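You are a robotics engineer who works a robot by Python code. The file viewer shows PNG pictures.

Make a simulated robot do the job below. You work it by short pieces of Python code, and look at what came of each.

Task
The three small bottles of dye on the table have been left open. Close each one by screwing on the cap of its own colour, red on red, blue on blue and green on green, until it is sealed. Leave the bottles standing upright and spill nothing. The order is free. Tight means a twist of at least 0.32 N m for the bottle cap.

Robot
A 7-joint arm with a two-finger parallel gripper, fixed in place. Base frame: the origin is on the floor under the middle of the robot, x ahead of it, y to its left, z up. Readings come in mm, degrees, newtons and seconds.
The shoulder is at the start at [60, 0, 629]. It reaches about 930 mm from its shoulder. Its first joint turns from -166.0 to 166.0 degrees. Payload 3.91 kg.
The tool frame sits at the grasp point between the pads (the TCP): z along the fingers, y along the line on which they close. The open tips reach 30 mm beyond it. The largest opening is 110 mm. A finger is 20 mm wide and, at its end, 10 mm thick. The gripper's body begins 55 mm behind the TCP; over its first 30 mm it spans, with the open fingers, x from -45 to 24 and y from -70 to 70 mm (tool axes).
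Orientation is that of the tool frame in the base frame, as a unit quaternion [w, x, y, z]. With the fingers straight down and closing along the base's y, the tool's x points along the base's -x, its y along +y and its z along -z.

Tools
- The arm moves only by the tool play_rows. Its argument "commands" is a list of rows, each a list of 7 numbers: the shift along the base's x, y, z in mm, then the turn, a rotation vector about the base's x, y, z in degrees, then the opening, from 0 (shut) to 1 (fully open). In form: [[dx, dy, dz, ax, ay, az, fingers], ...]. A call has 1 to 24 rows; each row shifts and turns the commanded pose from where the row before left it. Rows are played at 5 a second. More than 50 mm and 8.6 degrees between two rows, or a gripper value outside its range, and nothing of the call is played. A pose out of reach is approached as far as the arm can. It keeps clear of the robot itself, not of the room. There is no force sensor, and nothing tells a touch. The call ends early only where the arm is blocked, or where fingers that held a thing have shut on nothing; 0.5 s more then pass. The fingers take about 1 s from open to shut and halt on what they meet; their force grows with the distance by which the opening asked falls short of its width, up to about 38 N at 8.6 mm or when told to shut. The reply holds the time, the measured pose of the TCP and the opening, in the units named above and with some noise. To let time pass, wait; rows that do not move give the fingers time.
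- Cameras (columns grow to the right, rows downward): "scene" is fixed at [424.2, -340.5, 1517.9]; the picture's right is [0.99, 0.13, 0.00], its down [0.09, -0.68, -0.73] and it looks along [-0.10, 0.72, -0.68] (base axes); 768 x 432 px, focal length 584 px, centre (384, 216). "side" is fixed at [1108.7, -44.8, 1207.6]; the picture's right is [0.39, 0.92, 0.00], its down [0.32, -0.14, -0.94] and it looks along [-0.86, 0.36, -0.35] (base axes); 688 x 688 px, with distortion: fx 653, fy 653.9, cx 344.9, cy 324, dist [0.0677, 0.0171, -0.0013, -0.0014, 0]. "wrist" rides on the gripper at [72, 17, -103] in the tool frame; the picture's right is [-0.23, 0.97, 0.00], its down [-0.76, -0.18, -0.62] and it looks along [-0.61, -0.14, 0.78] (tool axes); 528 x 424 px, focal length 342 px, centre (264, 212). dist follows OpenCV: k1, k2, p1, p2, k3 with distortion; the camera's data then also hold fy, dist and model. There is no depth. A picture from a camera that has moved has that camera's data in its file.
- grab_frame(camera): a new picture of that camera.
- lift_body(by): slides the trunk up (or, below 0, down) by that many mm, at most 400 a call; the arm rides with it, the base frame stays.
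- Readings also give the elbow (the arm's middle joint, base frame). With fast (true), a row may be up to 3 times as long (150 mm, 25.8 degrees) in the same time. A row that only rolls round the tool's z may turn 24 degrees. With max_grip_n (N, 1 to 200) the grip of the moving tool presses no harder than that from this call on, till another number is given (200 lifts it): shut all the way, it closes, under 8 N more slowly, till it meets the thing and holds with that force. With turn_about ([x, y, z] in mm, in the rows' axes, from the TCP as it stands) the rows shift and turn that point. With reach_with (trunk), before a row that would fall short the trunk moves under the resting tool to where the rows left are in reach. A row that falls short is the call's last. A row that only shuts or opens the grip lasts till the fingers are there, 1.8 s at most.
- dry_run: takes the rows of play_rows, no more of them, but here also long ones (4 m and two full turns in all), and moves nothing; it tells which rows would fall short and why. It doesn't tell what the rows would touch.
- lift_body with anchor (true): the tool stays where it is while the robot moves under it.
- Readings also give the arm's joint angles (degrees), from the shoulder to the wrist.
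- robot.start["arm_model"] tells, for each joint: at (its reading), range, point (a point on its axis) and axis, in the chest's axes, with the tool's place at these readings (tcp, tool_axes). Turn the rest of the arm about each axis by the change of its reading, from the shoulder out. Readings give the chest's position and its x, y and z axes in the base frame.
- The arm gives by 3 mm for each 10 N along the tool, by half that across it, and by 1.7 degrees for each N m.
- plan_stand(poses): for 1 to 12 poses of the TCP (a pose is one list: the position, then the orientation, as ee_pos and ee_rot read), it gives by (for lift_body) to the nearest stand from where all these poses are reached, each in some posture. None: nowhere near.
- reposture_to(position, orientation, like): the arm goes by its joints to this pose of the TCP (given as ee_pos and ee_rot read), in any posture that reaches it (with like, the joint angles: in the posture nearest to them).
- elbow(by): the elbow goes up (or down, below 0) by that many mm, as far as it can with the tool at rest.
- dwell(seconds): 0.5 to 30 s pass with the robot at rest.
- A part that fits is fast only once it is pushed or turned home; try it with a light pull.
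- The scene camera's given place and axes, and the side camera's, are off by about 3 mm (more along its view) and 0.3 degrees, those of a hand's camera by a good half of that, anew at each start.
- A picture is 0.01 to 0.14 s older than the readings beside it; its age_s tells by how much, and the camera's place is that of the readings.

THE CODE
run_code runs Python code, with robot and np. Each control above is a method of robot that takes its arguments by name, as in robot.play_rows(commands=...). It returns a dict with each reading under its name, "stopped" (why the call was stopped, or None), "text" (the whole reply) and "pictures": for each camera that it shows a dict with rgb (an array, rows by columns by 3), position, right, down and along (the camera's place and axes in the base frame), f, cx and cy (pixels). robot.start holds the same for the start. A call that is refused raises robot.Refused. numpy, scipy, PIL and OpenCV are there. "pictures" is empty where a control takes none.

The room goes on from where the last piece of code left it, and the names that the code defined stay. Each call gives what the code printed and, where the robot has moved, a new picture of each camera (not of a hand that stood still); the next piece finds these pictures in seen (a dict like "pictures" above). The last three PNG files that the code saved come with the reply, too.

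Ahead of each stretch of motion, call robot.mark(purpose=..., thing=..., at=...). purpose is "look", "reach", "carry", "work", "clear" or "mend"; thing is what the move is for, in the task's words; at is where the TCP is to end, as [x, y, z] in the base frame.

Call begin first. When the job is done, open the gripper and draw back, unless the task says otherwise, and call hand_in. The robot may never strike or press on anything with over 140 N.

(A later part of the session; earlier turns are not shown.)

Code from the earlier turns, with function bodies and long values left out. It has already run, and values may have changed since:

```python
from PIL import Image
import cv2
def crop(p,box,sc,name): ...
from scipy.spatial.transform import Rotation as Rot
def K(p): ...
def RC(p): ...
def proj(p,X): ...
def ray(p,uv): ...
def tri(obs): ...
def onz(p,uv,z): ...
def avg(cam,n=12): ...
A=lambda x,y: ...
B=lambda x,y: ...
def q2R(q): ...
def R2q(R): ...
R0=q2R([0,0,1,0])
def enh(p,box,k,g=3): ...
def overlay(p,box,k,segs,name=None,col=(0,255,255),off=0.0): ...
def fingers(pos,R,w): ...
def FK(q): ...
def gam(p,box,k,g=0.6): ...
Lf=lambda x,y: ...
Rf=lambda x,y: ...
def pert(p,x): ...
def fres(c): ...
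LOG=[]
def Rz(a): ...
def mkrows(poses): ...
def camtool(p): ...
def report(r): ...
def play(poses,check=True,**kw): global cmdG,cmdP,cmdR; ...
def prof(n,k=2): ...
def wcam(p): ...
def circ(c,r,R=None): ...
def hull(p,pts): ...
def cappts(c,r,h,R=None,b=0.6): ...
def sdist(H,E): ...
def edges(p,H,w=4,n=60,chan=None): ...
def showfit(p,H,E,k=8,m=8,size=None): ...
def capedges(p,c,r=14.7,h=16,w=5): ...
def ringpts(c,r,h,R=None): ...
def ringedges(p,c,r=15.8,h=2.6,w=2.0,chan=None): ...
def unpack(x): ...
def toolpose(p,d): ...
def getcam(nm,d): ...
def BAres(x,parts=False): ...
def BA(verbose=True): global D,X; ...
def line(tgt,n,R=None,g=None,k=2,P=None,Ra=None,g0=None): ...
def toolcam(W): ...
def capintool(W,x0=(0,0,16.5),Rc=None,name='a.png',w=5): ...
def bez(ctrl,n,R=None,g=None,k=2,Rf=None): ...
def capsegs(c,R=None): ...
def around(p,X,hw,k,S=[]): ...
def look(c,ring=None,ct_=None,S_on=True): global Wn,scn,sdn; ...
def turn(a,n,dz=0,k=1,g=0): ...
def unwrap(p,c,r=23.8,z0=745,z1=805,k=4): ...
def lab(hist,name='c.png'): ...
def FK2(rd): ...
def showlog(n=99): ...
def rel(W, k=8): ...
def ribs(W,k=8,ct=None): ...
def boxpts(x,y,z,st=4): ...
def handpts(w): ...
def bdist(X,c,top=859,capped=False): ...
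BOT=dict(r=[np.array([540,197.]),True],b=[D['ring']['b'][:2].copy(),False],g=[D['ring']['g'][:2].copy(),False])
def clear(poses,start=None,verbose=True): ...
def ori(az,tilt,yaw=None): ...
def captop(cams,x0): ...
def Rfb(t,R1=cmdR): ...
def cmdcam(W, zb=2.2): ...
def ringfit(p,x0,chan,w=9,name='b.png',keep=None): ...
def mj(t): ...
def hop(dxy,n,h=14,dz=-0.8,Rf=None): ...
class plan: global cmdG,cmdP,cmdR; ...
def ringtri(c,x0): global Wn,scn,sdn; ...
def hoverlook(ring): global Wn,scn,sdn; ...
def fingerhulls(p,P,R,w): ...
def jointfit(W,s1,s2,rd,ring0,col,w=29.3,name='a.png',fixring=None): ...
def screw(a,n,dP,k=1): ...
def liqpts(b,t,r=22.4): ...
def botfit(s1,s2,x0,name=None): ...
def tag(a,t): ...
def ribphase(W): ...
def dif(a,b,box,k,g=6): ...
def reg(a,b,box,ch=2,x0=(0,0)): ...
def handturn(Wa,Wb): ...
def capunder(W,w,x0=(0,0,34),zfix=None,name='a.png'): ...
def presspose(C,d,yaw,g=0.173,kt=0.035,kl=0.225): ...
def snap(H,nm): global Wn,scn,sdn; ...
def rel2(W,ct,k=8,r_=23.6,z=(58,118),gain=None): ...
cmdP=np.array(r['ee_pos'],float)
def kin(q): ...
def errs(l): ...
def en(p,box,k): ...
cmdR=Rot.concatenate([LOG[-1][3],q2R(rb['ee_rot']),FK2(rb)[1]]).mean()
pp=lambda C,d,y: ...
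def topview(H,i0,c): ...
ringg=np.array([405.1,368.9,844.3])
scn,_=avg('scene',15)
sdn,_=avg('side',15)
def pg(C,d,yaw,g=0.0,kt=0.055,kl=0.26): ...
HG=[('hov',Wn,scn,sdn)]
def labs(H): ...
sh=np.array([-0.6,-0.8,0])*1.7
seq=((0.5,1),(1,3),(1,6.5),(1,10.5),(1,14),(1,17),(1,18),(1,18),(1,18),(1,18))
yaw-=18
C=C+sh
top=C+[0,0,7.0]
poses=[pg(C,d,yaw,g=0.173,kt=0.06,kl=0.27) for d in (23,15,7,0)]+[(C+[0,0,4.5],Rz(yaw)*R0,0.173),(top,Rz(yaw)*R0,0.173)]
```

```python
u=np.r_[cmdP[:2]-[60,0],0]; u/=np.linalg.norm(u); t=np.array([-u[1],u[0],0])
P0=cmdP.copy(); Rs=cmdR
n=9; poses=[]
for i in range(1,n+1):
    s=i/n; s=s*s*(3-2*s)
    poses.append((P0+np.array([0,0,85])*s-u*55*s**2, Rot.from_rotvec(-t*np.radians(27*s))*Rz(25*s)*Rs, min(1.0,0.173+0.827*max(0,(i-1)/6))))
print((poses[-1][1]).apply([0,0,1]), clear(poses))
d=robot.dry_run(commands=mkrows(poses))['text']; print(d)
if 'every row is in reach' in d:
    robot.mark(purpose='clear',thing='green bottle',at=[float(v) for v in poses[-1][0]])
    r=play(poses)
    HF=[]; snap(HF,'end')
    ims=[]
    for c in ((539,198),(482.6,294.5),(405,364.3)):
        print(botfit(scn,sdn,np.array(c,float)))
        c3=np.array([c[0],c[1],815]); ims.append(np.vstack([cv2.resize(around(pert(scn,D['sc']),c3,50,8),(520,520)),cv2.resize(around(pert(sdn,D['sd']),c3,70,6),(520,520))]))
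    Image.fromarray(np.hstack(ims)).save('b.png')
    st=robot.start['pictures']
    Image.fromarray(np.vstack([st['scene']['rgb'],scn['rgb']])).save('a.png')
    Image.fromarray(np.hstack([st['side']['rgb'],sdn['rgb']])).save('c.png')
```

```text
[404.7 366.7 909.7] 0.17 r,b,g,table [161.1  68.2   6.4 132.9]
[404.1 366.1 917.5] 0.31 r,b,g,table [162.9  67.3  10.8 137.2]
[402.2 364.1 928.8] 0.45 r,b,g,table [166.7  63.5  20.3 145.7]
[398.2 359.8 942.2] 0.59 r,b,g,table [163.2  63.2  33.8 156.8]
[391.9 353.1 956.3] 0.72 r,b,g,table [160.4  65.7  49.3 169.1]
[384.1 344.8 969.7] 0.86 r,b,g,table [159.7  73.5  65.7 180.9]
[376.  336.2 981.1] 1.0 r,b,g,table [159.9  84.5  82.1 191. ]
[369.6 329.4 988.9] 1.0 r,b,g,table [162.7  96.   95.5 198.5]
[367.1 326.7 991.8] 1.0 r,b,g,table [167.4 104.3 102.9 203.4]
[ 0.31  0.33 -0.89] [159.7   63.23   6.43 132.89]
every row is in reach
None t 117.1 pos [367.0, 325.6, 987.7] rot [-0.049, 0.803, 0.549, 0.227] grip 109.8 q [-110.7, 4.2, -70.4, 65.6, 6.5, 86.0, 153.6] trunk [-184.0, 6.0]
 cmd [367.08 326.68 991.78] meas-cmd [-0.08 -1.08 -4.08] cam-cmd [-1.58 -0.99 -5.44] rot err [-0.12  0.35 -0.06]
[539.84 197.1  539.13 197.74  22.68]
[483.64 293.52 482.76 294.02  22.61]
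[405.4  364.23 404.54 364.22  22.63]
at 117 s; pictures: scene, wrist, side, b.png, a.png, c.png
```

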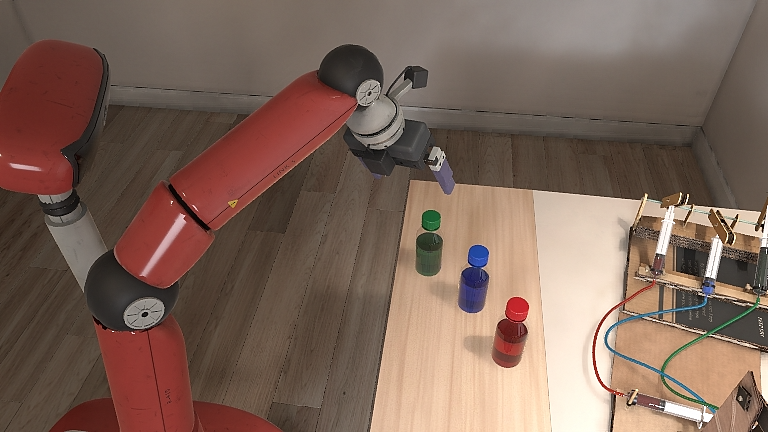

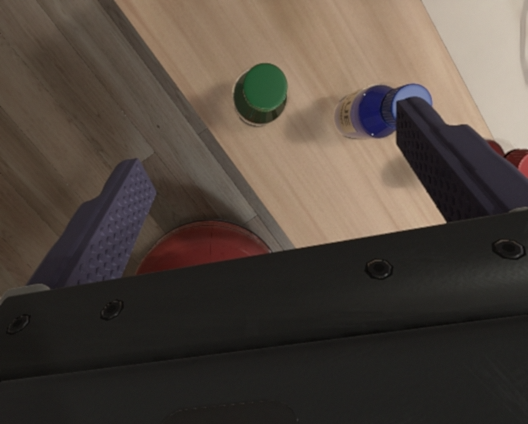

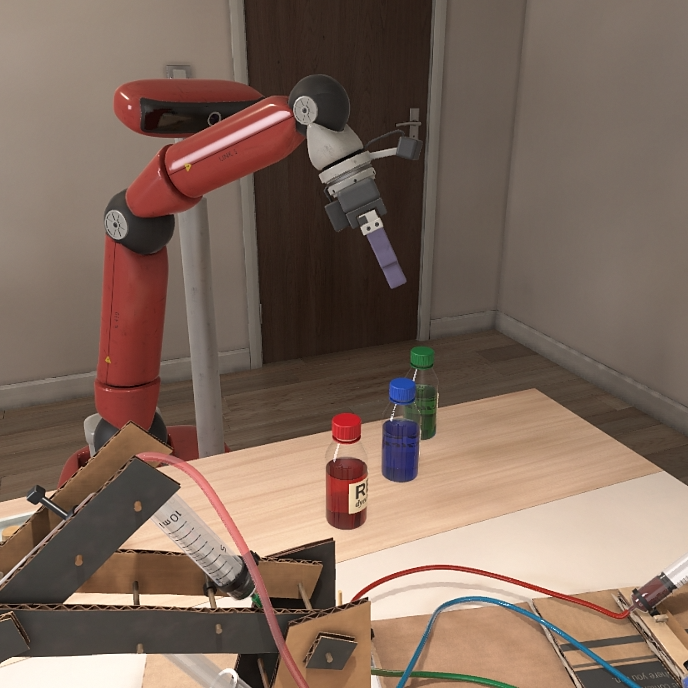

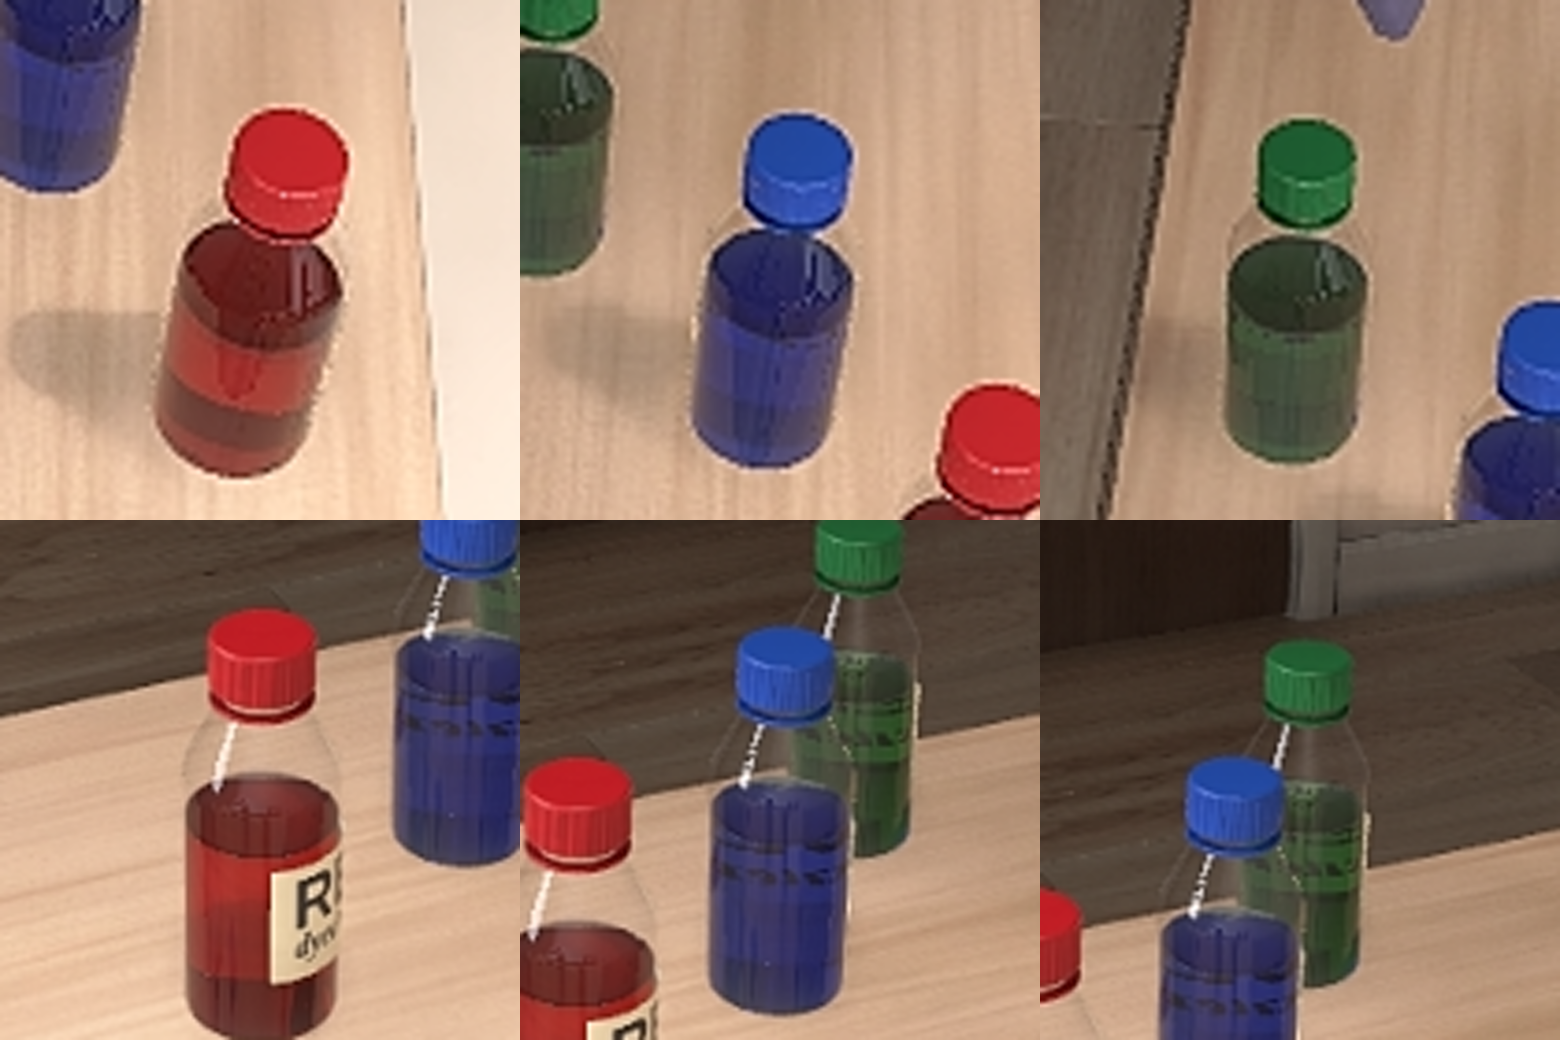

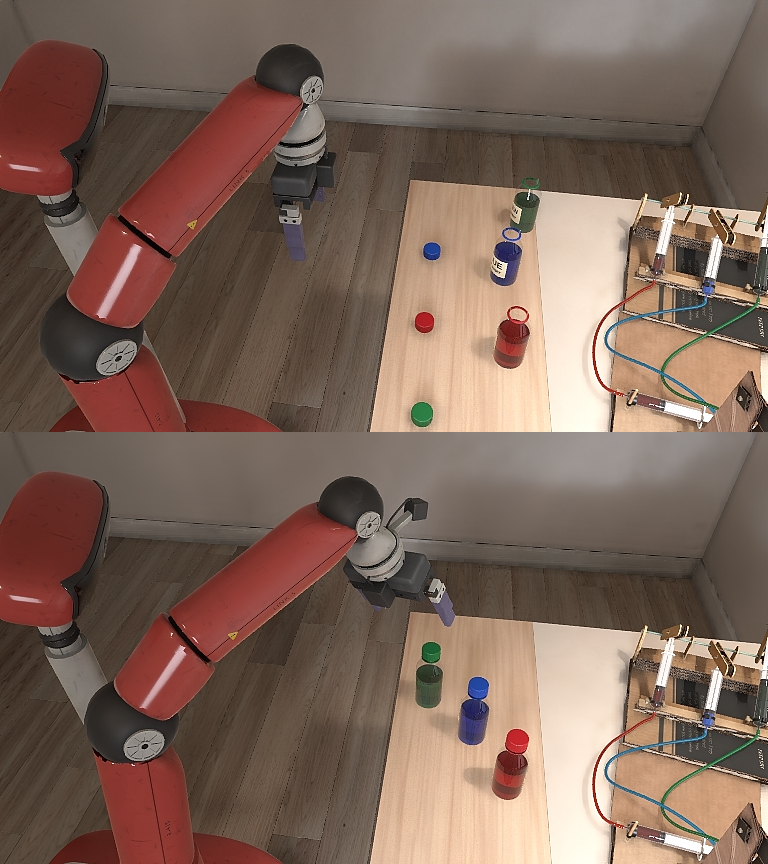

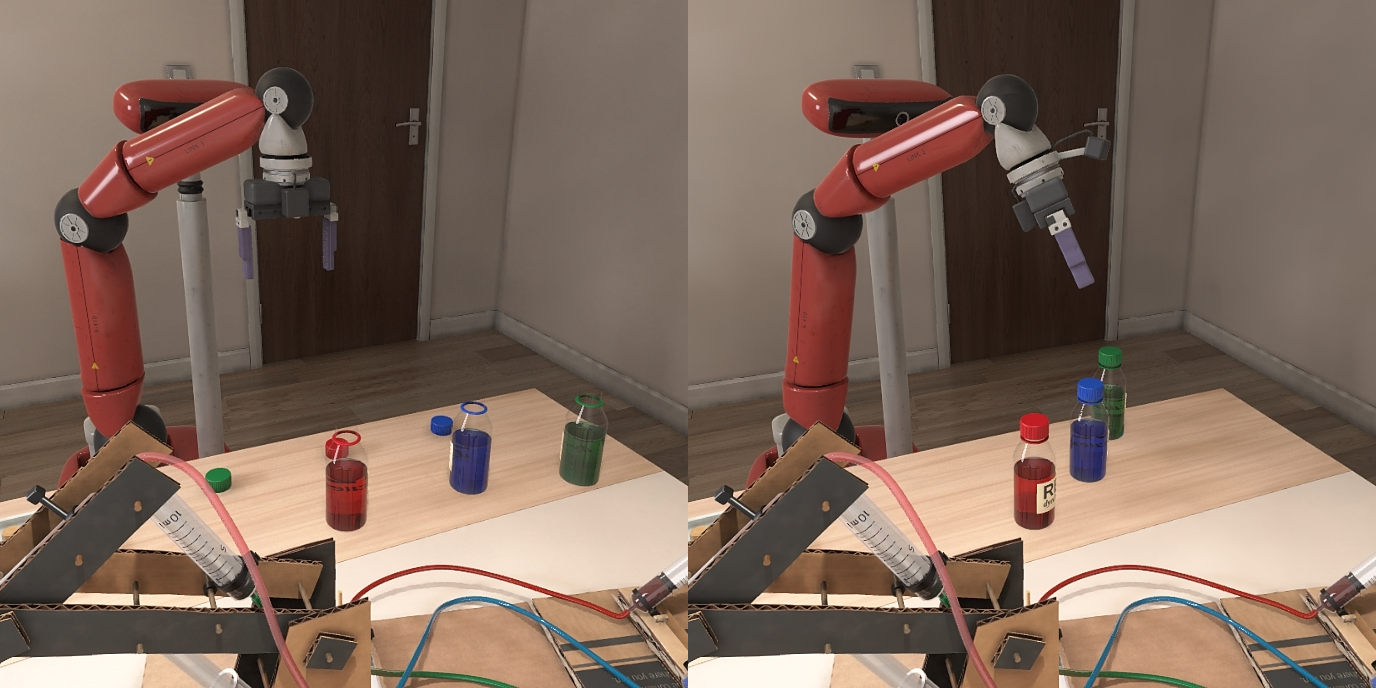

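Request:
hand_in()

```text
Handed in.
```

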